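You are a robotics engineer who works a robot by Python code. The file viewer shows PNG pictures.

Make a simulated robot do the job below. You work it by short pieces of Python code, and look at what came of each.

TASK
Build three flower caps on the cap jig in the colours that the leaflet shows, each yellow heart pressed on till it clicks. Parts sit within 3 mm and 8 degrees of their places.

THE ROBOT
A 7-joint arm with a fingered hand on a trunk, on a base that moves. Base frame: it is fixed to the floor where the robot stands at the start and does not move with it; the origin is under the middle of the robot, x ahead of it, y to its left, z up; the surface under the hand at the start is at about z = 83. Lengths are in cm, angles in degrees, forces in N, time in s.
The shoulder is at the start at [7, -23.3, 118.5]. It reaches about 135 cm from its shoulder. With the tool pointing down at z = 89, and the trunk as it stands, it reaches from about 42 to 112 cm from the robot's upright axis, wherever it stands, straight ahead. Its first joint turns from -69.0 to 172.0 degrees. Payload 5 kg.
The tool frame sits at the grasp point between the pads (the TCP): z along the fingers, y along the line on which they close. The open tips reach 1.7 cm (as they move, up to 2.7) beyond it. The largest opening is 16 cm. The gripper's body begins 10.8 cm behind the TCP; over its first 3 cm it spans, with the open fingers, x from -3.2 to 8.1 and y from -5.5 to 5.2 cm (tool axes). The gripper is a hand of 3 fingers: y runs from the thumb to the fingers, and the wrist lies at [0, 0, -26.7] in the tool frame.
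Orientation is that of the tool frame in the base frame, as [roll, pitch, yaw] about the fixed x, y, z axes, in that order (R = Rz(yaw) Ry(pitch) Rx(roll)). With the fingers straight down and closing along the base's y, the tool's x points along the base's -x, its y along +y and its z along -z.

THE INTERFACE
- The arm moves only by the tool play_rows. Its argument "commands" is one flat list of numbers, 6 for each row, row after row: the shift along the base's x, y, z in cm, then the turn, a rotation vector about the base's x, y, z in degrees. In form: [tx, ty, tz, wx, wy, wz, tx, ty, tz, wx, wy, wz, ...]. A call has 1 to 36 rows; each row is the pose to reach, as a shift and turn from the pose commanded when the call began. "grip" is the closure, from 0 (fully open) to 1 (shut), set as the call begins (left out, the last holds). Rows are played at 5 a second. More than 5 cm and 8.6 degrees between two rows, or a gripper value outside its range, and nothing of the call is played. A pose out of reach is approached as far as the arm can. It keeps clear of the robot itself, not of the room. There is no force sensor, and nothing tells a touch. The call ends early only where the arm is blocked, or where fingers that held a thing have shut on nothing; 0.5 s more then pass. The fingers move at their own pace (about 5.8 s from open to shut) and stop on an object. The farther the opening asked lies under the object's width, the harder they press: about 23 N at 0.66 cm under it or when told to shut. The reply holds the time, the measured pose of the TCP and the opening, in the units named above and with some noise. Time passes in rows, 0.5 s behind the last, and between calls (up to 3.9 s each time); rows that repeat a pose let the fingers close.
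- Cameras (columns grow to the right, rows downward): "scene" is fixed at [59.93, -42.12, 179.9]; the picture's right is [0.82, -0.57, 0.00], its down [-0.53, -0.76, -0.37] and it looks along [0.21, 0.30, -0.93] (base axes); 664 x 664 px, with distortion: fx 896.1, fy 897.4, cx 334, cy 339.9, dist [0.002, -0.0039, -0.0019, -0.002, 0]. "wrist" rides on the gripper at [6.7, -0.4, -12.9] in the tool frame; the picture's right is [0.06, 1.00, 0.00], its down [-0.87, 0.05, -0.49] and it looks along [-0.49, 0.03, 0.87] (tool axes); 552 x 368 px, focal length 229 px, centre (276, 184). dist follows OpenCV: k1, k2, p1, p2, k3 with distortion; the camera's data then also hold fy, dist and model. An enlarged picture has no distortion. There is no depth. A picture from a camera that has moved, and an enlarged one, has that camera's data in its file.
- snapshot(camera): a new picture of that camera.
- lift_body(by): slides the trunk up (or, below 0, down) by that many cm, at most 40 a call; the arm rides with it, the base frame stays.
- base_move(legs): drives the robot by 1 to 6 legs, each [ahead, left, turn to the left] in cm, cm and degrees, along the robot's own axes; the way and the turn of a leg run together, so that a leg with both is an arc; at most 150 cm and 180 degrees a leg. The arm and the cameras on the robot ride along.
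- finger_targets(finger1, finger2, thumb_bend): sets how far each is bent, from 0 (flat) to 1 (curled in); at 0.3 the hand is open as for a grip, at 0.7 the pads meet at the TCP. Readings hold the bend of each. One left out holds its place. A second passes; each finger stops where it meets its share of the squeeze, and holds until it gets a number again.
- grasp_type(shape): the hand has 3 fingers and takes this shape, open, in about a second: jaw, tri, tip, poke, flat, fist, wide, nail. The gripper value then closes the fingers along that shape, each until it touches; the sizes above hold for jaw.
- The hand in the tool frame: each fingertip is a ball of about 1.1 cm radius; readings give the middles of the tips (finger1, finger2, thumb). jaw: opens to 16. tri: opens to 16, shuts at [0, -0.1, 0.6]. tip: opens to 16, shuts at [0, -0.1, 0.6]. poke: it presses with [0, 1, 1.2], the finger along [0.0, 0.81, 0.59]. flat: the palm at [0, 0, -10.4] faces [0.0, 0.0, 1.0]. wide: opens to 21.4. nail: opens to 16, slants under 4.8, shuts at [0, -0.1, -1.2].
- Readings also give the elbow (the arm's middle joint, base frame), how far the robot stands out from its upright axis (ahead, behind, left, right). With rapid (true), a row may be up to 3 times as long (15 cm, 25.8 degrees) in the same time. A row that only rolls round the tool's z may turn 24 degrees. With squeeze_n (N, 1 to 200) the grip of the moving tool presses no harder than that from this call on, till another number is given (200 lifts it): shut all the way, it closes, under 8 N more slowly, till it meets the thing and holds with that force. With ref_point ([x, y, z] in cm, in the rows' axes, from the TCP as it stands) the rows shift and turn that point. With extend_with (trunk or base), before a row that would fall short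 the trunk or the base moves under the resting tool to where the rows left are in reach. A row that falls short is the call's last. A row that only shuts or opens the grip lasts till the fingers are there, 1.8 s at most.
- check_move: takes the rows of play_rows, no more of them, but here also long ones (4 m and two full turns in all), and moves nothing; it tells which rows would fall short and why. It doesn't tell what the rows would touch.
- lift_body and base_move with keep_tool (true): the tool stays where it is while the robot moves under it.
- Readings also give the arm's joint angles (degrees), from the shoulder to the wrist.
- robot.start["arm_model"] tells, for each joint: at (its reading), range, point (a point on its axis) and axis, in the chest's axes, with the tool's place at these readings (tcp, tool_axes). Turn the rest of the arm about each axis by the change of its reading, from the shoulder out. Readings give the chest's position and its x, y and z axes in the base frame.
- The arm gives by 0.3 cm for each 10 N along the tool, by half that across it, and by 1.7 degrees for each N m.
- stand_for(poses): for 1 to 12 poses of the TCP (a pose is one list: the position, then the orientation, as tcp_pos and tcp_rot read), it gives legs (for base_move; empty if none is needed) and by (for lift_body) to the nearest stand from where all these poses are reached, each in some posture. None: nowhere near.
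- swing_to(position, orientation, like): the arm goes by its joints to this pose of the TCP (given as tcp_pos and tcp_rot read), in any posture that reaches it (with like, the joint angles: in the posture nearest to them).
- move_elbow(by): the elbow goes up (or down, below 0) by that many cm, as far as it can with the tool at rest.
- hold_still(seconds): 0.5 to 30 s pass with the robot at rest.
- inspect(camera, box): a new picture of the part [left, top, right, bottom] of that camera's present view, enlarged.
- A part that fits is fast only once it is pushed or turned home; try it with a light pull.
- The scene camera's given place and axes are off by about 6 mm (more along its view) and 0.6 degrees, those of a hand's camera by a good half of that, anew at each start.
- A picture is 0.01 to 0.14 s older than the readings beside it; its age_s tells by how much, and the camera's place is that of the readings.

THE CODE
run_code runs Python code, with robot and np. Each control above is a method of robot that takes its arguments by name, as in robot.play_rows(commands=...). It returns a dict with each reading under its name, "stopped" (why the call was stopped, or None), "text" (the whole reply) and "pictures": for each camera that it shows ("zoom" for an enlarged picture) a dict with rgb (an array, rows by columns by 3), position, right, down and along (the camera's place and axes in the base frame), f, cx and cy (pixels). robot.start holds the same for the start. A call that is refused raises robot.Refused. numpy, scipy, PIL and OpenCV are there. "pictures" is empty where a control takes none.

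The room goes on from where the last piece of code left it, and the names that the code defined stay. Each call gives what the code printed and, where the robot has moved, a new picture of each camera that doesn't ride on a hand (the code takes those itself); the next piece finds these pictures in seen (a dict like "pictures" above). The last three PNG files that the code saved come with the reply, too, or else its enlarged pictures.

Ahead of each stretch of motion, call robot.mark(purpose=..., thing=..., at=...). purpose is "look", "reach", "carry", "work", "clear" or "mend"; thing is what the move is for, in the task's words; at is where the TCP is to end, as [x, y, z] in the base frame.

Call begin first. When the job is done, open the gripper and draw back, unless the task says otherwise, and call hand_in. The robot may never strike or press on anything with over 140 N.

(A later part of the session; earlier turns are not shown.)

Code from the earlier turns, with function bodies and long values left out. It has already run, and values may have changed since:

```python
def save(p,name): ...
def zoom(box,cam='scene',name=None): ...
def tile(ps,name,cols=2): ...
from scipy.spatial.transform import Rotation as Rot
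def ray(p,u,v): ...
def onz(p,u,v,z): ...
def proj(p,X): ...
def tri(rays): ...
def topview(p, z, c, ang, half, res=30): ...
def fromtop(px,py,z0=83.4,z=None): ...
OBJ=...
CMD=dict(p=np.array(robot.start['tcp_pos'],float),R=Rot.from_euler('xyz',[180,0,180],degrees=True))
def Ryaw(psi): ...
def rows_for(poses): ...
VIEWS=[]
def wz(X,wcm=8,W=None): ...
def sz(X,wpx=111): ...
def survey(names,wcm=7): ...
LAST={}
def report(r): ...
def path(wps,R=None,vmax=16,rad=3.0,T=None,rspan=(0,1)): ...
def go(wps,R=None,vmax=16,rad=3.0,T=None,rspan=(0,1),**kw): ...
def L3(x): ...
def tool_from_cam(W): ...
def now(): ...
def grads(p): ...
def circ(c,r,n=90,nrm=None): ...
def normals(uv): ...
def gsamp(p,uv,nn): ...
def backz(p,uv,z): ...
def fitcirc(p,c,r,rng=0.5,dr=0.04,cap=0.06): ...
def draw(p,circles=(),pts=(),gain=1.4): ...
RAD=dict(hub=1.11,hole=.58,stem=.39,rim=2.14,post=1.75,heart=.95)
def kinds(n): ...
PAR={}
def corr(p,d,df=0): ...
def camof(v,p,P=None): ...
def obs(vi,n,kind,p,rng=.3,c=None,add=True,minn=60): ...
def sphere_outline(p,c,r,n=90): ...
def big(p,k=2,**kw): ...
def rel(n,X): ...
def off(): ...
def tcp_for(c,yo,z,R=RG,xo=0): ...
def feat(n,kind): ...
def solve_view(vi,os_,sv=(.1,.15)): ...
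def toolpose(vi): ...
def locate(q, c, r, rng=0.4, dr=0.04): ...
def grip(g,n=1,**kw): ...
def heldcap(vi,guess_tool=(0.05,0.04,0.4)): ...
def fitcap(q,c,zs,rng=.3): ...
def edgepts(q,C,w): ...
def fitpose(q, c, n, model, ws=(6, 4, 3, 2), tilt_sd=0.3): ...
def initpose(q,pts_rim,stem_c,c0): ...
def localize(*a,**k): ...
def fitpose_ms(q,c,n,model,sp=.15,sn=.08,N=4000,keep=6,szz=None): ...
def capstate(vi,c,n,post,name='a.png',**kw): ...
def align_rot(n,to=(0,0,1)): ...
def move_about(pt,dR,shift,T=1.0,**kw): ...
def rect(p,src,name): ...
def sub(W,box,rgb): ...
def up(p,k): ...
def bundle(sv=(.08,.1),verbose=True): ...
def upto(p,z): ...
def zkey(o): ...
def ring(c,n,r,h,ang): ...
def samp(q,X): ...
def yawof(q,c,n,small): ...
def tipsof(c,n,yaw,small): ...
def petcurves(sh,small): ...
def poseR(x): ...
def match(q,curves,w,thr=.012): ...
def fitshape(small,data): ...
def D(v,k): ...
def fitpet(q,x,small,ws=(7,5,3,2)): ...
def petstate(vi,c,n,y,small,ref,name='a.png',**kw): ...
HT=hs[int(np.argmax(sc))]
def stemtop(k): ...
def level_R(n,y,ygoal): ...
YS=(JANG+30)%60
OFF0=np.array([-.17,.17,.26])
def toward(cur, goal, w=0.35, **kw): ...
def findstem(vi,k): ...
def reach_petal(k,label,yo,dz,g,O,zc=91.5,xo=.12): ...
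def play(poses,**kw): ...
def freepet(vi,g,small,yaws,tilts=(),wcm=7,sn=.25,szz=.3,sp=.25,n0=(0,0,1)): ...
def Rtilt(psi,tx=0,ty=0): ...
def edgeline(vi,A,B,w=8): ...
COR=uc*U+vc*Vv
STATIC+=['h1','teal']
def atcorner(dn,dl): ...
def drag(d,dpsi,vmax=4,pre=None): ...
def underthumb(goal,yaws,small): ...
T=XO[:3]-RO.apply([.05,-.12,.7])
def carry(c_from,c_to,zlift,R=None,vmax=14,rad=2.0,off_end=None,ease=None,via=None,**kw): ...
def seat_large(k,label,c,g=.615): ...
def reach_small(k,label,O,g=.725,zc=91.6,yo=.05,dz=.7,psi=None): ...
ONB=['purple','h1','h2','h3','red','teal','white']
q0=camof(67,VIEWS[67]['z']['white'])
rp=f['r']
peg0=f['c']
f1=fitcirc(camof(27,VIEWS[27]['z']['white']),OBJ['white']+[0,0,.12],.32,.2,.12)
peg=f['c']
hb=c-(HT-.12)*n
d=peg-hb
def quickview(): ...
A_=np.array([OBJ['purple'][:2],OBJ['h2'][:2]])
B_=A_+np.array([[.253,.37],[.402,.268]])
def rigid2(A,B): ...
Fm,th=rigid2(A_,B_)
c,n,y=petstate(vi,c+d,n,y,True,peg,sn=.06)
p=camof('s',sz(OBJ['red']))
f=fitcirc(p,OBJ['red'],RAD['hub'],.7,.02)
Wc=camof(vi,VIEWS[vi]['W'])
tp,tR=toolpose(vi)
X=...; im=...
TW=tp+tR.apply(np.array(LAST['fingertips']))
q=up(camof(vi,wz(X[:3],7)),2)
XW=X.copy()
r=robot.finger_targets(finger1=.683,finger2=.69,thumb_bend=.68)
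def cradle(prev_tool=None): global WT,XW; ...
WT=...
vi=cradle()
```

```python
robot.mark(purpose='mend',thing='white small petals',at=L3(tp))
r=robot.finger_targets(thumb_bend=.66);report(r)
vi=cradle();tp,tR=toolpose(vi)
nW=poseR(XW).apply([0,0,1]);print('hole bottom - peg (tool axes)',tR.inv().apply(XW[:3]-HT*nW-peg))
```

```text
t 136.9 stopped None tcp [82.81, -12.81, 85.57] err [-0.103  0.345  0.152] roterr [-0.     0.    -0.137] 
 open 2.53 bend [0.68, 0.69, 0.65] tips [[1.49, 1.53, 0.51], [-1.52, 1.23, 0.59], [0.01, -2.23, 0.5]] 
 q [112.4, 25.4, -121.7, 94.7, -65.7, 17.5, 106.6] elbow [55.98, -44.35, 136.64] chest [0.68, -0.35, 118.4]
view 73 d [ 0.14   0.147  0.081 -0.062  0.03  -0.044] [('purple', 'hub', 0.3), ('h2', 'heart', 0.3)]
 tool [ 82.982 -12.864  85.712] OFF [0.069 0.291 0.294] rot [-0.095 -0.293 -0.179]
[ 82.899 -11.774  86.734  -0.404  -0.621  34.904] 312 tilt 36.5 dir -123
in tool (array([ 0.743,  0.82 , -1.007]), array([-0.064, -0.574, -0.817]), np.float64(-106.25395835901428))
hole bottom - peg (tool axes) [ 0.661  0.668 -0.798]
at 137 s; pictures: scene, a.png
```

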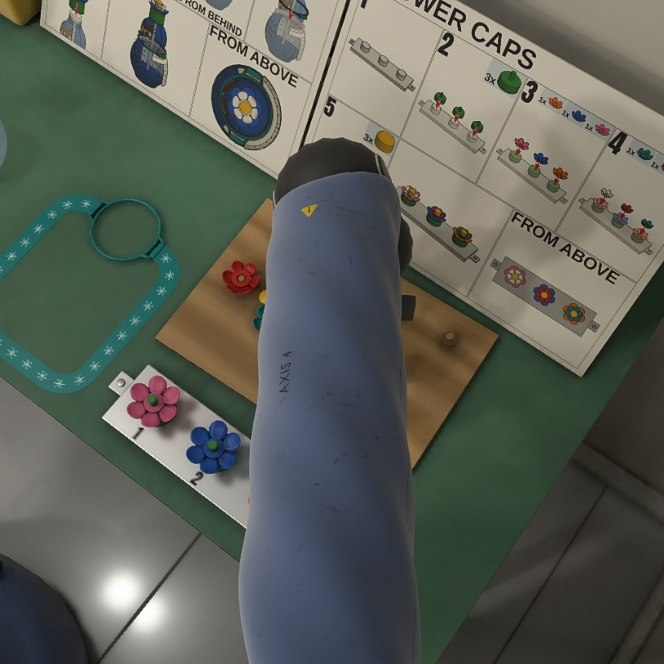

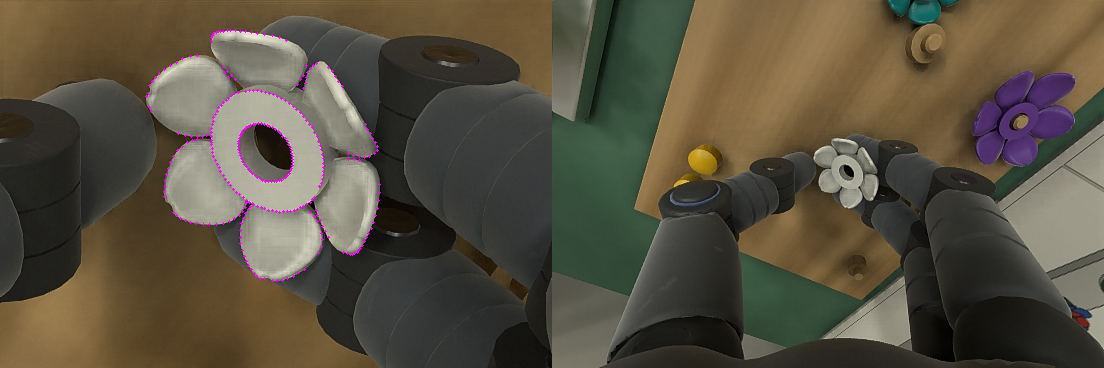

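```python
COR=Fm(COR);a_=np.radians(21.35+th);Ub=np.array([np.cos(a_),np.sin(a_),0]);Vb=np.array([-Ub[1],Ub[0],0])
r=robot.finger_targets(thumb_bend=.69);report(r)
vi=cradle()
assert WT[0][2]<-1.0 and WT[0][0]<.85
RC=Rtilt(-18,8)
T=atcorner(2.4,3.4)-RC.apply([.6,-.2,0]);T[2]=86.15
robot.mark(purpose='mend',thing='white small petals',at=L3(T))
r=go([upto(CMD['p'],87.7)],vmax=2.5)
vi=cradle()
```

```text
t 137.8 stopped None tcp [82.87, -12.84, 85.85] err [-0.043  0.315  0.432] roterr [-0.141 -0.015 -0.237] 
 open 2.32 bend [0.68, 0.7, 0.67] tips [[1.49, 1.53, 0.51], [-1.48, 1.11, 0.54], [0.01, -1.99, 0.61]] 
 q [112.4, 25.3, -121.7, 94.6, -65.9, 17.7, 106.5] elbow [55.9, -44.39, 136.5] chest [0.63, -0.36, 118.4]
view 74 d [ 0.04   0.034  0.081 -0.039  0.013 -0.071] [('purple', 'hub', 0.2), ('h2', 'heart', 0.3)]
 tool [ 82.953 -12.918  85.839] OFF [0.04  0.237 0.421] rot [-0.217 -0.161 -0.207]
[ 82.747 -11.877  86.73   -0.514  -0.619  34.573] 314 tilt 38.8 dir -130
in tool (array([ 0.809,  0.699, -0.881]), array([ 0.006, -0.611, -0.791]), np.float64(-106.55663986501891))
Traceback (most recent call last):
  File "code89", line 5, in <module>
    assert WT[0][2]<-1.0 and WT[0][0]<.85
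           ^^^^^^^^^^^^^^^^^^^^^^^^^^^^^^
AssertionError
at 138 s; pictures: scene, a.png
```

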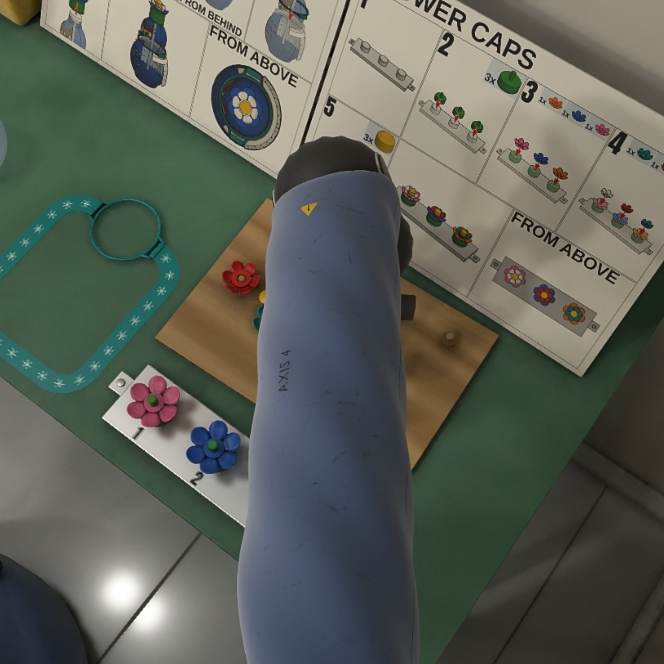

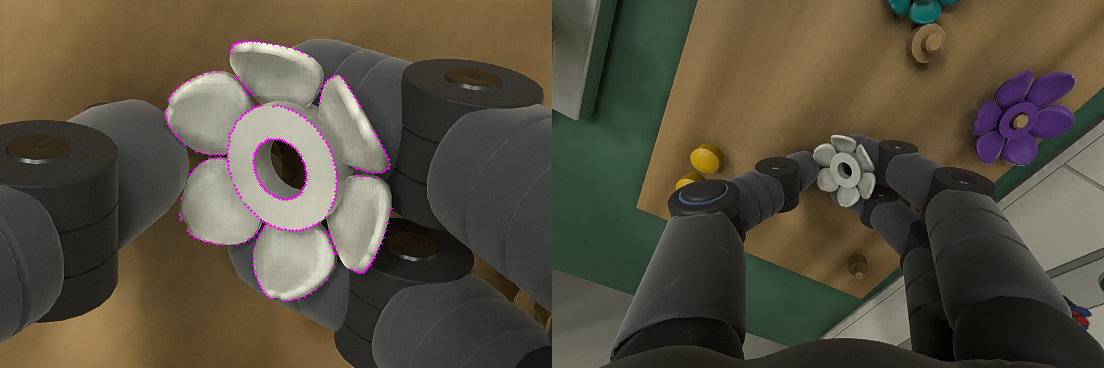

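```python
r=go([CMD['p']+[0,0,.9]],vmax=1.2)
vi=cradle()
```

```text
t 139.2 stopped None tcp [82.8, -12.91, 86.57] err [-0.113  0.245  0.252] roterr [-0.125 -0.156 -0.137] 
 open 1.8 bend [0.68, 0.69, 0.68] tips [[1.49, 1.53, 0.51], [-1.45, 1.21, 0.69], [0.01, -1.42, 0.38]] 
 q [112.9, 25.6, -121.4, 94.9, -66.2, 17.9, 106.5] elbow [55.71, -44.92, 136.93] chest [0.69, -0.36, 118.39]
view 75 d [-0.01   0.086  0.136 -0.061 -0.011  0.025] [('purple', 'hub', 0.2), ('h2', 'heart', 0.3)]
 tool [ 82.924 -12.967  86.498] OFF [0.011 0.188 0.18 ] rot [-0.119 -0.247 -0.189]
[ 82.756 -11.411  87.664  -0.38   -0.857  42.081] 279 tilt 43.1 dir -114
in tool (array([ 1.101,  1.131, -1.147]), array([-0.18 , -0.644, -0.743]), np.float64(-99.06679720152918))
at 139 s; pictures: scene, a.png
```

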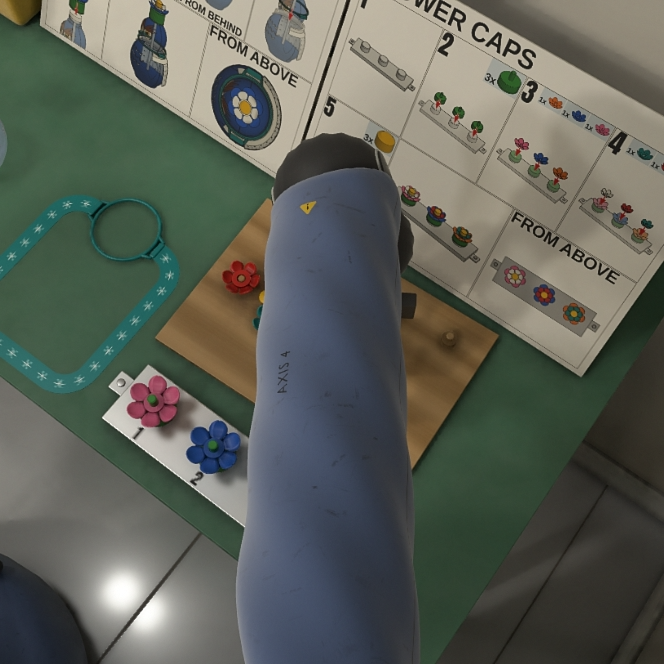

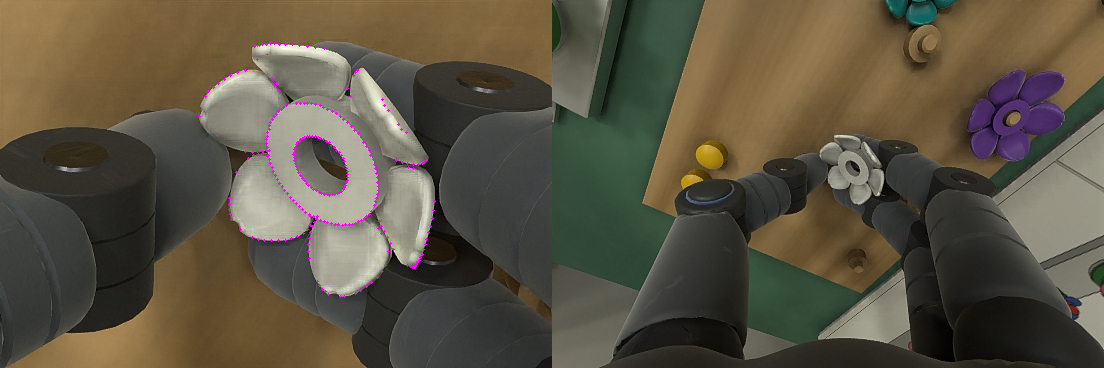

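```python
r=go([upto(CMD['p'],87.95)],Rtilt(-38.7,8,11),vmax=2.5,T=1.4)
vi=cradle()
assert WT[0][2]<-.7 and abs(WT[0][0])<1.3
RC=Rtilt(-30,8,11)
T=atcorner(3.0,4.0)-RC.apply([.6,-.2,0]);T[2]=86.55
r=go([upto(T-OFF0+[2.5,-2.3,0],87.95),T-OFF0],RC,vmax=8,rad=2)
vi=cradle()
```

```text
t 141.0 stopped None tcp [82.77, -12.9, 88.22] err [-0.143  0.255  0.27 ] roterr [ 0.202  0.094 -0.219] 
 open 1.8 bend [0.68, 0.69, 0.68] tips [[1.49, 1.53, 0.51], [-1.47, 1.42, 0.69], [0.01, -1.42, 0.38]] 
 q [112.4, 19.3, -124.5, 81.8, -73.8, 36.5, 95.4] elbow [57.65, -39.11, 137.18] chest [0.73, -0.32, 118.34]
view 76 d [ 0.188  0.146 -0.058 -0.141 -0.289 -0.037] [('purple', 'hub', 0.4), ('h2', 'heart', 0.5), ('capJ3', 'stem', 0.3)]
 tool [ 82.891 -12.891  88.246] OFF [-0.022  0.264  0.296] rot [-0.154  0.19  -0.189]
[ 82.999 -11.336  89.41   -0.083  -0.817  37.927] 269 tilt 39.4 dir -96
in tool (array([ 1.099,  1.124, -1.145]), array([-0.192, -0.644, -0.74 ]), np.float64(-103.13728111215671))
t 144.9 stopped None tcp [69.73, 0.46, 86.64] err [-0.12  0.38  0.35] roterr [ 0.185  0.124 -0.019] 
 open 1.8 bend [0.68, 0.69, 0.68] tips [[1.49, 1.53, 0.51], [-1.47, 1.42, 0.69], [0.01, -1.42, 0.38]] 
 q [111.0, 15.5, -116.1, 98.6, -71.0, 30.0, 109.6] elbow [58.82, -34.75, 136.38] chest [0.65, -0.24, 118.33]
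view 77 d [ 0.103 -0.174  0.096 -0.094 -0.131 -0.099] [('capJ1', 'stem', 0.5), ('capJ2', 'stem', 0.4), ('h1', 'heart', 0.3), ('capJ3', 'stem', 0.3)]
 tool [69.75   0.473 86.55 ] OFF [-0.1    0.393  0.26 ] rot [-0.005  0.049 -0.097]
[69.618  2.023 87.716  0.035 -0.825 46.421] 273 tilt 39.5 dir -88
in tool (array([ 1.099,  1.127, -1.143]), array([-0.189, -0.646, -0.74 ]), np.float64(-103.47658298291599))
at 145 s; pictures: scene, a.png
```

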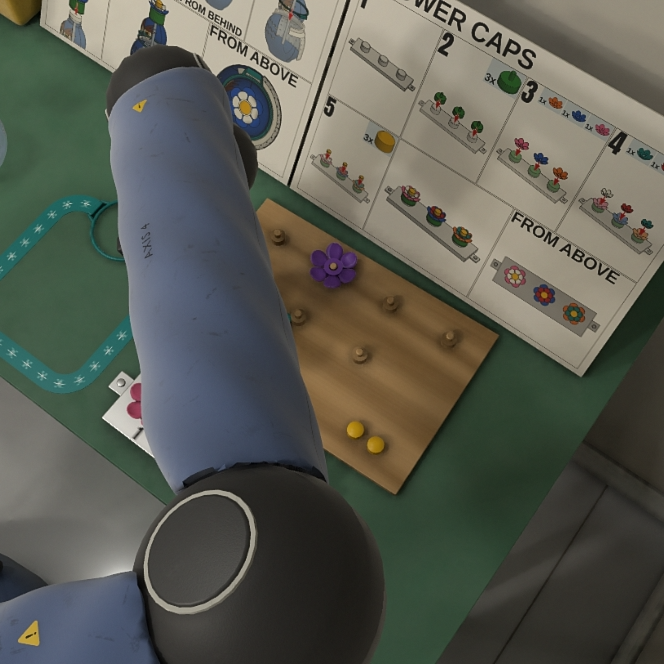

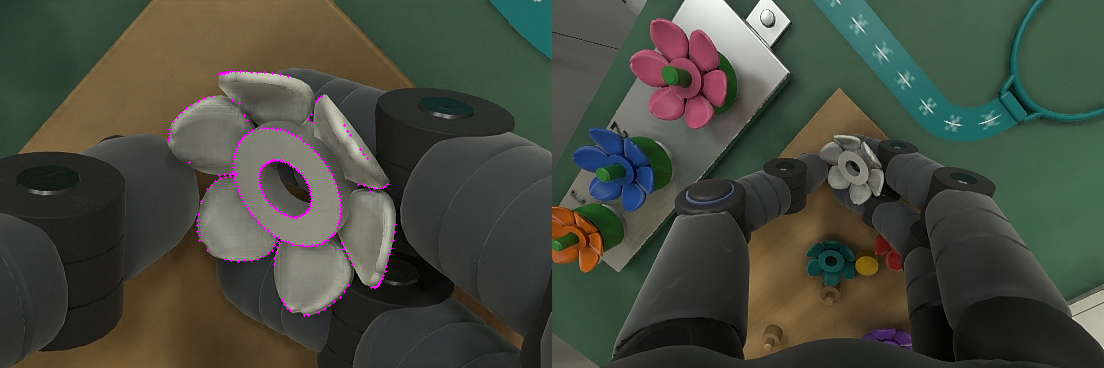

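```python
RC=Rtilt(-30,2,6)
r=go([upto(CMD['p']+.6*Ub,86.2-.26)],RC,T=.8)
r=robot.finger_targets(finger1=.64,finger2=.63,thumb_bend=.68);report(r)
WT=(np.array([.8,.9,-.4]),np.array([-.1,-.65,-.75]),WT[2])
vi=cradle()
```

```text
t 146.1 stopped None tcp [70.31, 0.58, 86.21] err [-0.097  0.277  0.27 ] roterr [ 0.086 -0.05  -0.11 ] 
 open 1.8 bend [0.68, 0.69, 0.68] tips [[1.49, 1.53, 0.51], [-1.47, 1.42, 0.69], [0.01, -1.42, 0.38]] 
 q [111.0, 18.4, -114.6, 103.8, -67.6, 21.2, 114.2] elbow [58.47, -37.66, 136.47] chest [0.63, -0.25, 118.32]
t 147.3 stopped None tcp [70.32, 0.55, 86.22] err [-0.087  0.247  0.28 ] roterr [ 0.136  0.037 -0.211] 
 open 2.54 bend [0.65, 0.66, 0.68] tips [[1.51, 2.16, 0.55], [-1.49, 1.78, 0.74], [-0.07, -1.65, 0.45]] 
 q [111.0, 18.5, -114.6, 103.8, -67.6, 21.3, 114.2] elbow [58.28, -37.8, 136.61] chest [0.63, -0.26, 118.32]
view 78 d [ 0.036 -0.073  0.071 -0.137 -0.086 -0.095] [('purple', 'hub', 0.5), ('capJ1', 'stem', 0.5), ('capJ2', 'stem', 0.4), ('h1', 'heart', 0.5)]
 tool [70.347  0.663 86.233] OFF [-0.06   0.36   0.293] rot [-0.067 -0.126 -0.215]
[70.178  1.786 86.282 -0.732 -0.737 50.824] 137 tilt 46.1 dir -135
in tool (array([ 0.712,  0.886, -0.007]), array([ 0.251, -0.72 , -0.647]), np.float64(-98.9608862301244))
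at 147 s; pictures: scene, a.png
```

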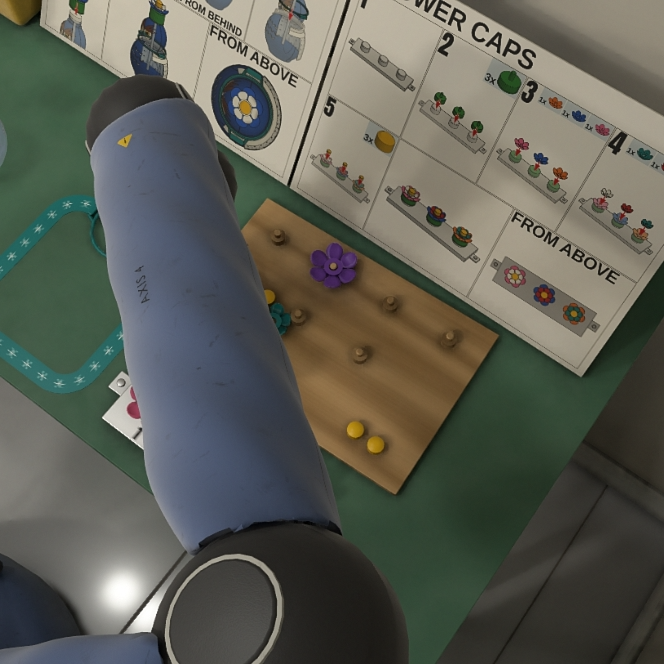

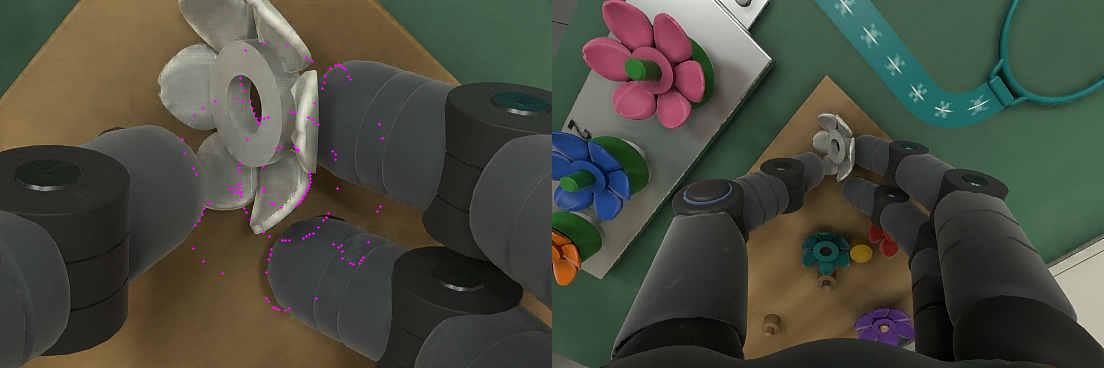

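```python
ydir=CMD['R'].apply([0,1,0]);ydir[2]=0
r=go([CMD['p']+1.5*ydir+[0,0,.1]],T=1.8,grip=.715,squeeze_n=5)
vi=localize();Wc=camof(vi,VIEWS[vi]['W'])
tile([big(VIEWS[vi]['W'],gain=1.)],'a.png',1)
```

```text
t 150.0 stopped None tcp [71.05, 1.78, 86.44] err [-0.102  0.176  0.4  ] roterr [ 0.136  0.037 -0.211] 
 open 4.39 bend [0.59, 0.59, 0.59] tips [[1.51, 3.33, 0.56], [-1.5, 3.27, 0.75], [0.03, -3.51, 0.38]] 
 q [111.2, 17.0, -115.0, 102.2, -67.2, 22.0, 114.1] elbow [58.58, -36.35, 136.98] chest [0.64, -0.25, 118.38]
view 79 d [ 0.152 -0.033  0.152 -0.371 -0.345 -0.119] [('purple', 'hub', 0.5), ('capJ1', 'stem', 0.3), ('red', 'hub', 1.1), ('h1', 'heart', 0.8)]
 tool [71.064  1.872 86.303] OFF [-0.088  0.267  0.263] rot [-0.343 -0.104 -0.201]
at 150 s; pictures: scene, a.png
```

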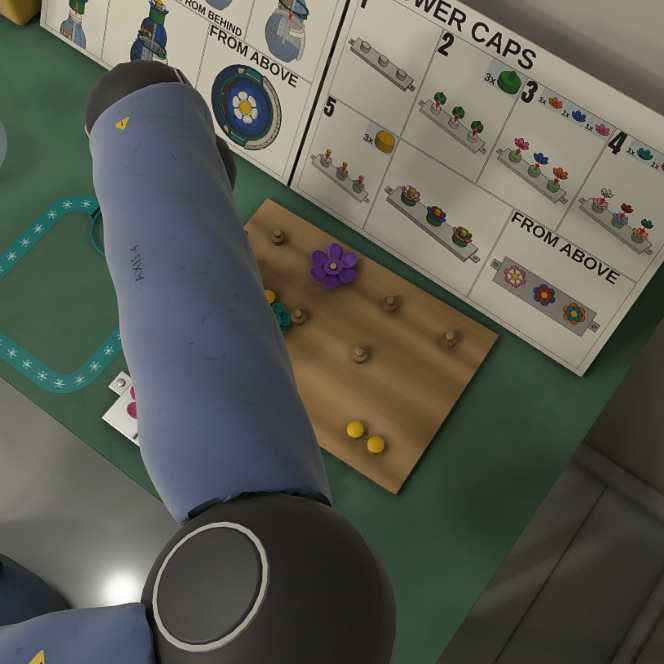

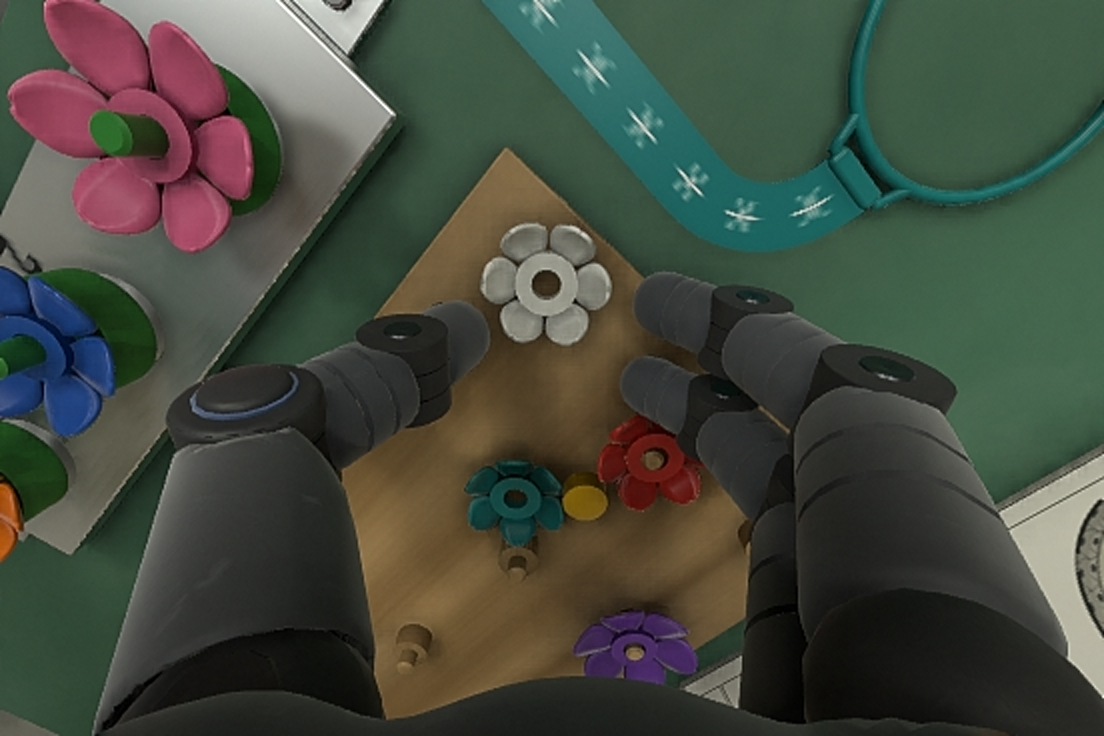

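```python
def kinds(n): return ['ped'] if n[:3]=='ped' else ['stem'] if n[:4]=='capJ' else ['post'] if n[:4]=='post' else ['heart'] if n[0]=='h' else ['hub']
PED0=dict(orange=[83.536,5.333],pink=[89.385,-9.629],blue=[92.292,-17.099],teal=[79.634,-4.801],white=[82.741,-12.834])
rs=[]
for k,v in PED0.items():
    g=Fm(np.r_[v,84.96]);p=camof('s',sz(g));f=fitcirc(p,g,.92,.2,.05);print(k,f['c']-g,f['r'],f['n'])
    if f['n']>70: OBJ['ped_'+k]=f['c'];rs.append(f['r']);STATIC.append('ped_'+k)
RAD['ped']=np.median(rs)
for k in ('purple','h2','h3'):
    p=camof('s',sz(OBJ[k]));f=fitcirc(p,OBJ[k],RAD[kinds(k)[0]],.3,.01);print(k,f['c']-OBJ[k],f['n']);OBJ[k]=f['c']
for k in ('red','h1'): STATIC.remove(k)
vi=localize();Wc=camof(vi,VIEWS[vi]['W'])
for k in ('red','h1','teal'):
    q=camof(vi,wz(OBJ[k],4));f=fitcirc(q,OBJ[k],RAD[kinds(k)[0]],.4,.02);print(k,f['c']-OBJ[k],f['r'],f['n']);OBJ[k]=f['c']
STATIC+=['red','h1']
def findcorner(vi,g):
    En=edgeline(vi,g,g-4.5*Vb,10);El=edgeline(vi,g,g+3*Ub,10)
    return np.median(En@Ub)*Ub+np.median(El@Vb)*Vb
g=onz(Wc,507/2,148/2,83.88);C2=findcorner(vi,g);print(COR,g,C2);COR=C2
XW,im=freepet(vi,onz(Wc,546/2,285/2,84.34),True,(55,62,69),[(0,0)],wcm=5,sn=.03,sp=.1,szz=.05)
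print('near',(XW[:3]-COR)@Ub,'left',-(XW[:3]-COR)@Vb)
q=camof(vi,wz(g,4));tile([im,draw(q,[np.r_[COR[:2],83.88]+np.outer(np.linspace(0,3,16),Ub),np.r_[COR[:2],83.88]-np.outer(np.linspace(0,3,16),Vb)])],'a.png')
```

```text
orange [-0.036  0.008  0.   ] 0.8962233747488335 114
pink [-0.039  0.033  0.   ] 0.8949346441468956 109
blue [-0.025  0.038  0.   ] 0.8970593596704834 108
teal [-0.032  0.015  0.   ] 0.8965264339761841 114
white [-0.033  0.105  0.   ] 0.8962378134931048 116
purple [-0.022  0.032  0.   ] 119
h2 [-0.018  0.022  0.   ] 113
h3 [-0.022  0.021  0.   ] 115
view 80 d [ 0.141  0.038  0.135 -0.163 -0.245 -0.039] [('purple', 'hub', 0.7), ('capJ1', 'stem', 0.4), ('ped_teal', 'ped', 0.9), ('ped_white', 'ped', 0.5)]
 tool [71.079  1.882 86.326] OFF [-0.073  0.277  0.286] rot [-0.14   0.027 -0.241]
red [ 0.032 -0.013  0.   ] 1.1013411978541139 111
h1 [0.003 0.026 0.   ] 0.9250640719976632 119
teal [ 0.045 -0.044  0.   ] 1.1106273547970762 118
[64.802  2.965  0.   ] [64.867  2.976 83.88 ] [64.788  3.008  0.   ]
[69.327  2.195 84.436  0.006 -0.    60.394] 317 tilt 0.4 dir -4
near 3.910094063181791 left 2.4449540980775493
at 150 s; pictures: a.png
```

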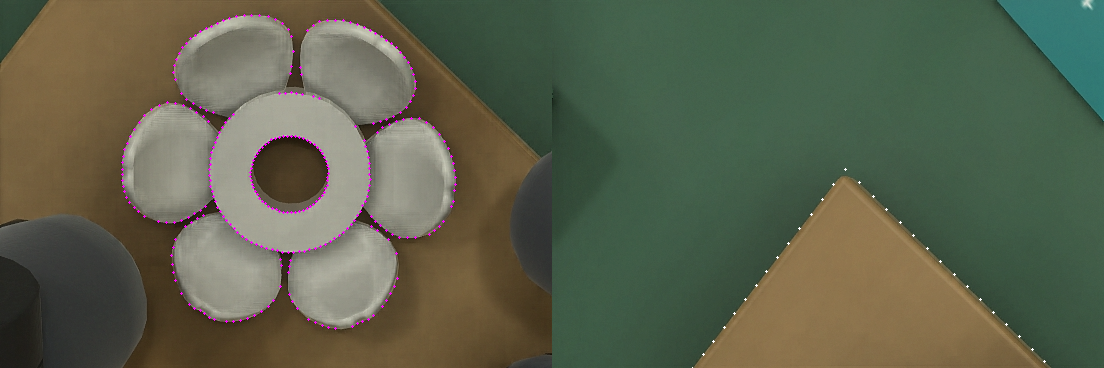

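```python
TH=np.array([0,-3.48,.45])
def thumb_on(X,psi,ahead=.45,inside=.2,zc=86.75,O=(-.12,.3,.28),**kw):
    RD=Rtilt(psi,-4);yd=Ryaw(psi).apply([0,1,0]);O=np.array(O)
    ball=np.r_[X[:2],85.95]+ahead*yd+inside*Ub
    T=ball-RD.apply(TH)
    go([upto(CMD['p'],max(CMD['p'][2]+.01,zc+.6)),upto(T-O,zc+.6),T-O],RD,vmax=8,rad=.8,rspan=(.15,.85),**kw)
    vi=localize();tp,tR=toolpose(vi);e=tp+tR.apply(TH)-ball;print('thumb err',e);return e
robot.mark(purpose='mend',thing='white small petals',at=L3(atcorner(.5,.8)+[0,3.9,2]))
e=thumb_on(XW,2)
g1=atcorner(1.05,2.2)
r=drag(g1-np.r_[XW[:2],84.34],-8,vmax=3,pre=np.array([0,0,-.36])-e*[.5,.5,.7])
vi,x=underthumb(g1,(48,54,60),True)
```

```text
t 152.5 stopped None tcp [69.34, 6.05, 86.69] err [-0.157  0.193  0.328] roterr [-0.096 -0.103 -0.   ] 
 open 4.41 bend [0.59, 0.59, 0.59] tips [[1.51, 3.33, 0.56], [-1.5, 3.27, 0.75], [0.03, -3.51, 0.38]] 
 q [113.1, 15.2, -115.3, 107.5, -61.5, 15.4, 89.7] elbow [58.18, -34.71, 138.8] chest [0.62, -0.22, 118.38]
view 81 d [ 0.183 -0.12   0.064 -0.262 -0.12  -0.03 ] [('ped_orange', 'ped', 0.4), ('ped_white', 'ped', 0.5), ('red', 'hub', 0.4), ('h1', 'heart', 0.5)]
 tool [69.434  6.27  86.576] OFF [-0.063  0.413  0.215] rot [-0.14  -0.54  -0.115]
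thumb err [ 0.057  0.111 -0.056]
t 155.0 stopped None tcp [67.05, 5.2, 86.33] err [-0.152  0.253  0.289] roterr [0.  0.  0.2] 
 open 4.68 bend [0.59, 0.59, 0.58] tips [[1.51, 3.33, 0.56], [-1.5, 3.27, 0.75], [0.06, -3.56, 0.41]] 
 q [112.8, 16.7, -114.5, 111.3, -62.0, 13.1, 99.6] elbow [57.99, -36.24, 138.23] chest [0.65, -0.19, 118.51]
view 82 d [-0.008 -0.015  0.153 -0.099  0.208  0.067] [('purple', 'hub', 0.4), ('capJ1', 'stem', 0.2), ('ped_orange', 'ped', 0.9), ('red', 'hub', 0.7), ('h1', 'heart', 0.4)]
 tool [67.101  5.307 86.334] OFF [-0.101  0.36   0.293] rot [ 0.283 -0.187  0.2  ]
thumb [66.756  1.888 85.624] part [66.554  1.374 84.426  0.004 -0.011 53.813] 195 near 1.0305151844613296 left 2.173813632798903 thumb near 1.4097448002557142 1.771878622516252
at 155 s; pictures: scene, a.png
```

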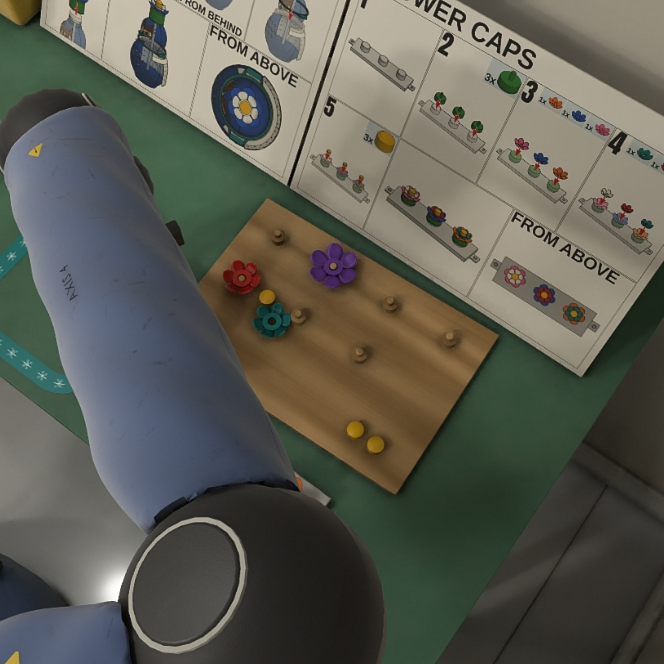

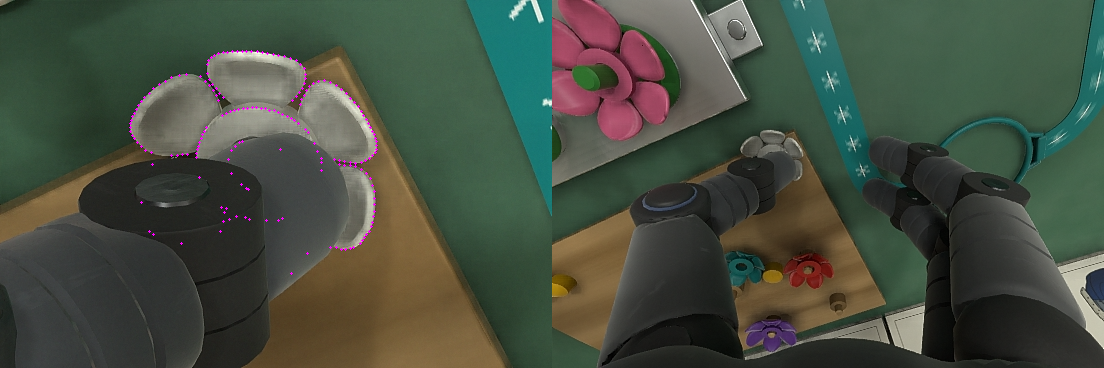

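```python
g1=atcorner(.52,.78)
r=drag(g1-np.r_[x[:2],84.34],-4.5,vmax=2.2)
vi,x=underthumb(g1,(45,50,55),True)
assert np.hypot(x[3],x[4])<.06 and (x[:3]-COR)@Ub>.25
def thumb_off(x,small=True):
    RO=Rtilt(x[5]+30-90,-2.5)
    T=np.r_[x[:2],84.4]-RO.apply([.05,0.05,2.8]);O=np.array([-.15,.33,.3])
    s=.05*Ub
    first=[(CMD['p']+s*.5+[0,0,.15],CMD['R']),(CMD['p']+s+[0,0,.4],CMD['R'])]
    p0=CMD['p'].copy();CMD['p']=first[-1][0]
    P=path([upto(CMD['p'],87.4),upto(T-O,87.4),T-O],RO,vmax=6,rad=.7,rspan=(.2,.9));CMD['p']=p0
    play(first+P)
    vi=localize()
    c,n,y=petstate(vi,np.r_[x[:2],84.4],[0,0,1],x[5],small,np.r_[x[:2],84.4]);print('near',(c-COR)@Ub,'left',-(c-COR)@Vb);return c,n,y
c,n,y=thumb_off(x)
```

```text
t 156.8 stopped None tcp [66.32, 6.34, 86.33] err [-0.157  0.328  0.289] roterr [0.054 0.295 0.3  ] 
 open 4.5 bend [0.59, 0.59, 0.59] tips [[1.51, 3.33, 0.56], [-1.5, 3.27, 0.75], [-0.07, -3.41, 0.48]] 
 q [112.7, 15.7, -113.9, 111.6, -62.2, 13.0, 105.3] elbow [58.49, -35.24, 138.33] chest [0.65, -0.19, 118.47]
 drop ped_orange ped 1.6
view 83 d [-0.054  0.013  0.025  0.028  0.122  0.021] [('purple', 'hub', 0.3), ('h2', 'heart', 0.3), ('capJ1', 'stem', 0.2), ('red', 'hub', 0.3), ('h1', 'heart', 0.5)]
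 tool [66.379  6.426 86.409] OFF [-0.098  0.414  0.369] rot [-0.024  0.098  0.342]
thumb [65.771  3.039 85.72 ] part [65.603  2.384 84.444  0.005 -0.004 50.851] 191 near 0.5239322579104565 left 0.8825737261635787 thumb near 0.9247742595940924 0.3370219899585649
t 158.9 stopped None tcp [65.55, 2.11, 87.2] err [-0.225  0.234  0.305] roterr [-0.016 -0.099 -0.151] 
 open 4.5 bend [0.59, 0.59, 0.59] tips [[1.51, 3.33, 0.56], [-1.5, 3.27, 0.75], [-0.07, -3.41, 0.48]] 
 q [114.4, 18.9, -114.9, 114.7, -63.2, 13.3, 103.7] elbow [57.26, -38.42, 139.46] chest [0.59, -0.3, 118.43]
view 84 d [ 0.067 -0.052 -0.077 -0.07  -0.023 -0.013] [('purple', 'hub', 1.0), ('h3', 'heart', 1.3), ('capJ1', 'stem', 1.2), ('capJ2', 'stem', 0.9), ('ped_orange', 'ped', 1.2), ('ped_pink', 'ped', 1.0), ('ped_teal', 'ped', 1.1), ('red', 'hub', 0.6), ('h1', 'heart', 0.6)]
 tool [65.596  2.208 87.183] OFF [-0.179  0.332  0.288] rot [ 0.064 -0.246 -0.208]
hub-ref [-0.023  0.006  0.038] axis [0.003 0.    1.   ] 0.17 330 yaw 50.9 in tool [0.057 0.052 2.75 ] [-0.007  0.046 -0.999]
near 0.5045298772781487 left 0.868180877140505
at 159 s; pictures: scene, a.png
```

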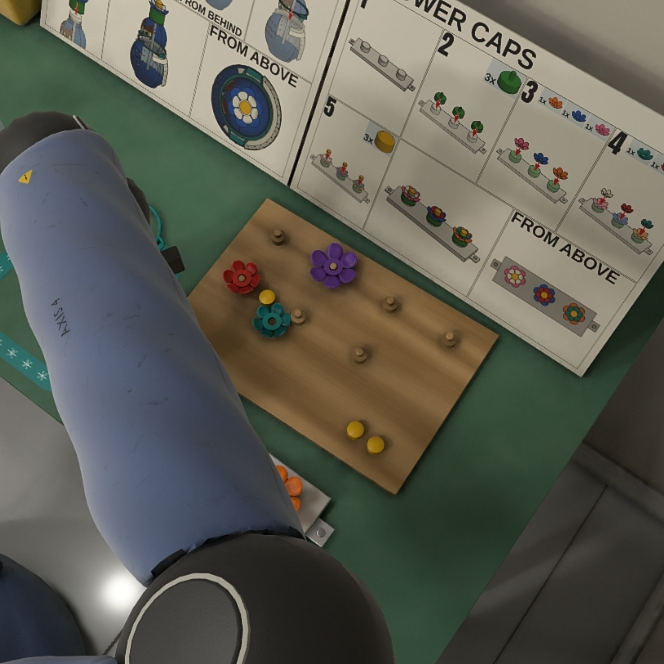

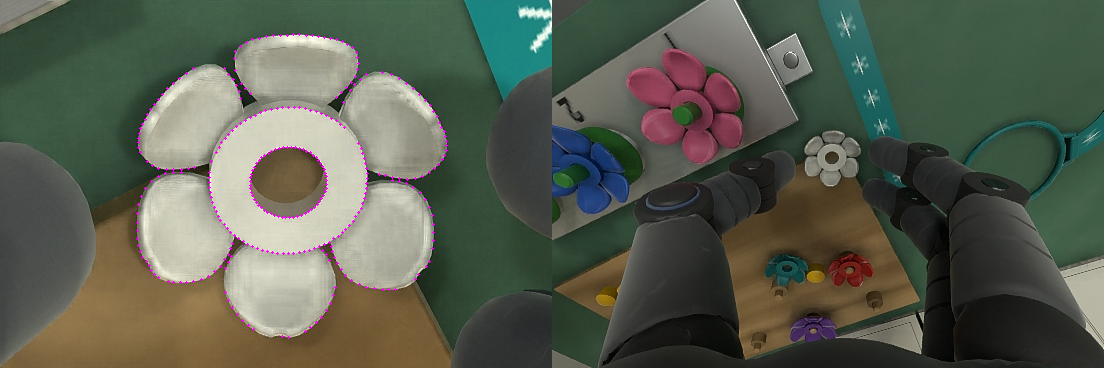

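```python
def down_small(c,y,label,O=(-.14,.34,.25),psi=None):
    RO=Rtilt(y+30-90 if psi is None else psi,-3.7)
    T=c-RO.apply([.06,.02,.925])
    robot.mark(purpose='mend',thing=label,at=L3(T))
    go([T-np.array(O)],RO,vmax=3)
    return heights(c,[0,0,1],y)
def heights(c,n,y,ref=None):
    vi=localize();c,n,y=petstate(vi,c,n,y,True,c if ref is None else ref,sn=.06);tp,tR=toolpose(vi)
    ft=np.array(LAST['fingertips']);ft[:,0]=[1.5,-1.5,0];ft[:,2]=[.6,.6,.47]
    TW=tp+tR.apply(ft);h=(TW-c)@n;print('h',h,'radial',np.sqrt(((TW-c)**2).sum(1)-h*h),'off near',-(TW[2]-COR)@Ub,'off left',(TW[1]-COR)@Vb)
    return c,n,y,h
c,n,y,h=down_small(c,y,'white small petals')
```

```text
t 160.2 stopped None tcp [65.53, 2.33, 85.36] err [-0.236  0.368  0.25 ] roterr [-0.     0.     0.193] 
 open 4.5 bend [0.59, 0.59, 0.59] tips [[1.51, 3.33, 0.56], [-1.5, 3.27, 0.75], [-0.07, -3.41, 0.48]] 
 q [112.7, 19.4, -115.2, 114.7, -62.0, 11.4, 102.9] elbow [57.79, -38.55, 137.79] chest [0.59, -0.31, 118.43]
view 85 d [ 0.058  0.019  0.091 -0.221  0.033 -0.099] [('capJ1', 'stem', 0.5), ('ped_orange', 'ped', 0.8), ('ped_teal', 'ped', 0.8), ('red', 'hub', 0.8), ('h1', 'heart', 1.0)]
 tool [65.621  2.394 85.322] OFF [-0.145  0.432  0.212] rot [ 0.043 -0.288  0.259]
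hub-ref [ 0.015 -0.024 -0.059] axis [-0.003  0.003  1.   ] 0.23 317 yaw 51.0 in tool [ 0.026 -0.094  0.938] [-0.001  0.068 -0.998]
h [0.569 0.569 0.241] radial [3.699 3.666 3.34 ] off near 1.173966384983795 off left 1.1925853549144987
at 160 s; pictures: scene, a.png
```

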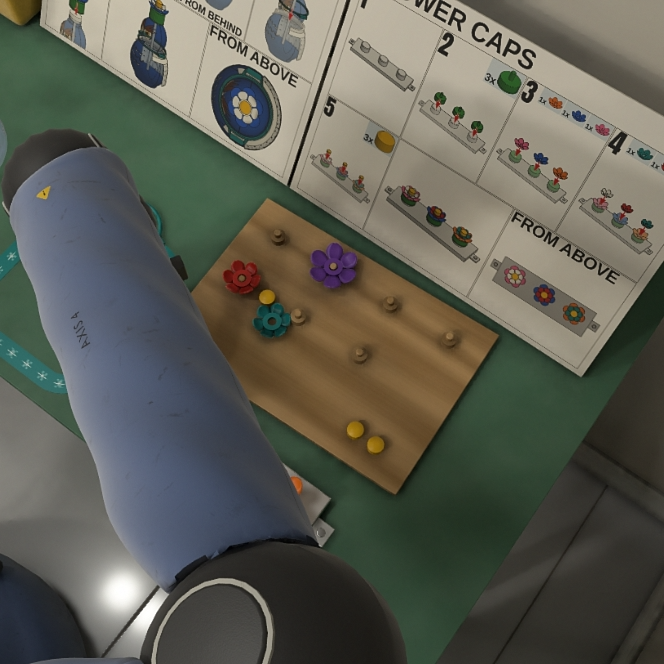

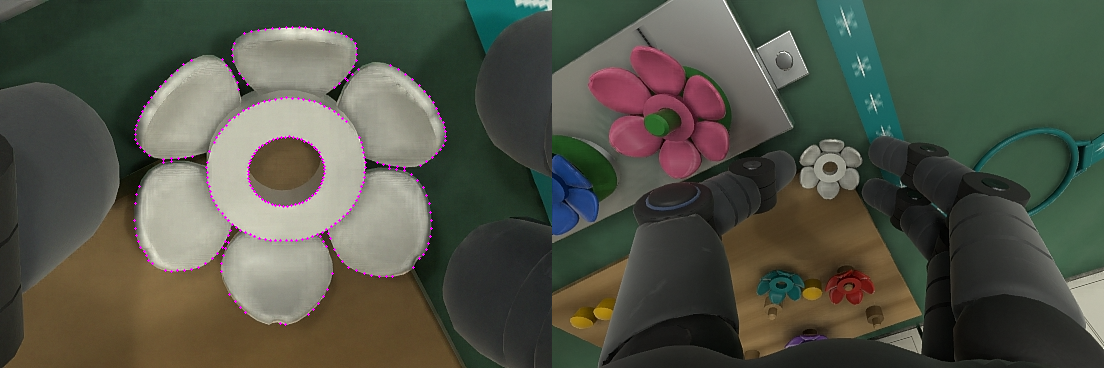

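```python
c0=c.copy()
r=grip(.794,squeeze_n=5)
c,n,y,h=heights(c0+[0,.1,0],[0,0,1],y,c0)
```

```text
t 161.3 stopped None tcp [65.54, 2.33, 85.39] err [-0.226  0.368  0.28 ] roterr [-0.     0.     0.193] 
 open 3.43 bend [0.62, 0.62, 0.61] tips [[1.45, 2.75, 0.59], [-1.5, 2.69, 0.56], [0.1, -2.9, 0.54]] 
 q [112.8, 19.4, -115.2, 114.8, -62.0, 11.4, 102.9] elbow [57.59, -38.88, 137.84] chest [0.58, -0.3, 118.43]
 drop ped_teal ped 1.3
view 86 d [ 0.054  0.048  0.071 -0.135  0.086 -0.023] [('h2', 'heart', 0.4), ('h3', 'heart', 0.4), ('capJ1', 'stem', 0.5), ('ped_orange', 'ped', 0.9), ('red', 'hub', 0.7), ('h1', 'heart', 0.7)]
 tool [65.627  2.404 85.369] OFF [-0.139  0.442  0.259] rot [ 0.136 -0.247  0.23 ]
hub-ref [-0.007  0.122  0.061] axis [-0.003 -0.014  1.   ] 0.81 297 yaw 50.0 in tool [0.056 0.013 0.931] [-0.004  0.053 -0.999]
h [0.471 0.479 0.305] radial [3.076 3.076 2.934] off near 0.9064136772648513 off left 0.701459507531861
at 161 s; pictures: scene, a.png
```

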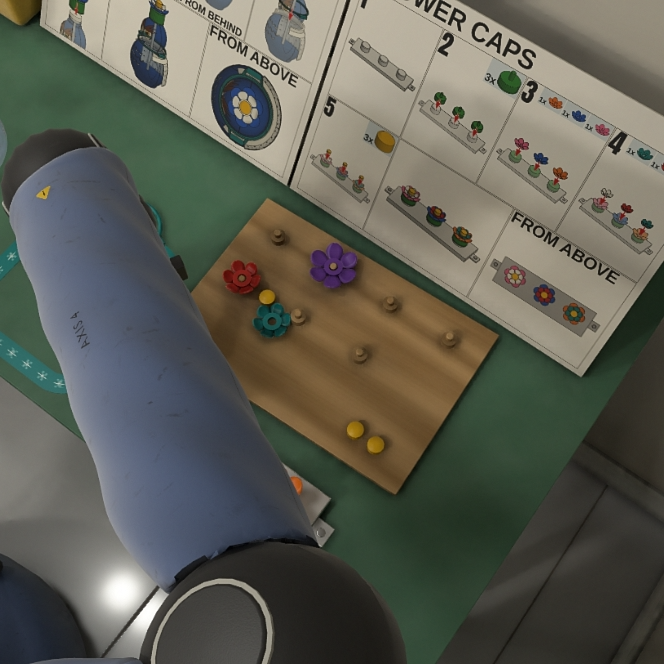

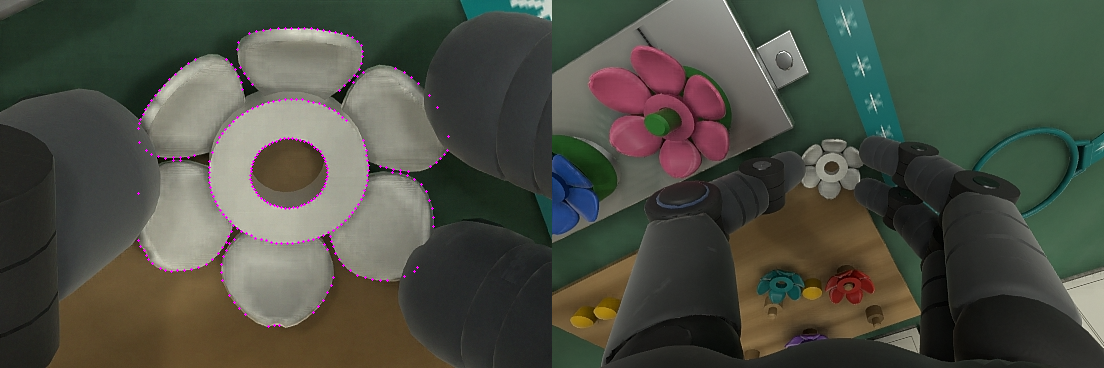

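```python
robot.mark(purpose='carry',thing='white small petals',at=L3(OBJ['capJ1']+[0,0,2.5]))
r=go([CMD['p']+[0,0,1.5]],vmax=2.5)
c,n,y,h=heights(c+[0,0,1.5],n,y,c0)
assert c[2]-c0[2]>1.2 and n[2]>.998
Rn=Rot.from_euler('z',19.1-y,degrees=True)*align_rot(n)*CMD['R']
r=carry(c-HT*n,stemtop(1)+[0,0,.35],89.7,R=Rn,vmax=9,off_end=[-.22,.19,.3],rad=1.2)
STATIC.remove('capJ1')
c,n,y,h=heights(stemtop(1)+[0,0,.35+HT],[0,0,1],YS,stemtop(1)+[0,0,HT])
vi=len(VIEWS)-1;q=camof(vi,wz(c,2));tile([draw(q,[circ(stemtop(1),RAD['stem'],40)],gain=2.)],'b.png',1)
```

```text
t 162.6 stopped None tcp [65.66, 2.13, 86.85] err [-0.106  0.168  0.24 ] roterr [-0.     0.     0.193] 
 open 3.43 bend [0.62, 0.62, 0.61] tips [[1.45, 2.75, 0.59], [-1.5, 2.69, 0.56], [0.1, -2.9, 0.54]] 
 q [113.7, 19.8, -114.5, 115.0, -62.7, 12.5, 102.9] elbow [57.01, -39.03, 138.65] chest [0.58, -0.31, 118.43]
 drop ped_teal ped 1.4
view 87 d [ 0.117 -0.016  0.128 -0.183  0.015  0.099] [('purple', 'hub', 1.2), ('h3', 'heart', 0.3), ('ped_orange', 'ped', 1.0), ('ped_pink', 'ped', 0.7), ('red', 'hub', 0.4), ('h1', 'heart', 0.5)]
 tool [65.644  2.278 86.856] OFF [-0.121  0.316  0.246] rot [ 0.071 -0.286  0.125]
hub-ref [ 0.018 -0.01   1.54 ] axis [-0.009 -0.02   1.   ] 1.23 302 yaw 50.0 in tool [0.048 0.01  0.939] [ 0.001  0.046 -0.999]
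h [0.465 0.46  0.335] radial [3.084 3.079 2.929] off near 0.9411550230736881 off left 0.5722375288392075
t 165.6 stopped None tcp [60.72, -5.05, 90.07] err [-0.253  0.248  0.228] roterr [-0.191  0.412  0.184] 
 open 3.43 bend [0.62, 0.62, 0.61] tips [[1.45, 2.75, 0.59], [-1.5, 2.69, 0.56], [0.1, -2.9, 0.54]] 
 q [116.2, 27.6, -112.1, 124.4, -67.6, 12.5, 135.0] elbow [53.89, -46.36, 139.74] chest [0.51, -0.43, 118.34]
view 88 d [-0.128 -0.009  0.02  -0.014  0.209  0.14 ] [('h2', 'heart', 0.5), ('h3', 'heart', 0.8), ('capJ2', 'stem', 0.4), ('ped_white', 'ped', 0.4)]
 tool [60.857 -5.159 90.014] OFF [-0.116  0.138  0.173] rot [0.026 0.23  0.199]
hub-ref [ 0.087 -0.045  0.242] axis [ 0.013 -0.002  1.   ] 0.75 298 yaw 19.1 in tool [0.058 0.01  0.92 ] [-0.002  0.048 -0.999]
h [0.449 0.453 0.309] radial [3.081 3.084 2.928] off near 9.224608344862988 off left -6.143840851009214
at 166 s; pictures: scene, a.png, b.png
```

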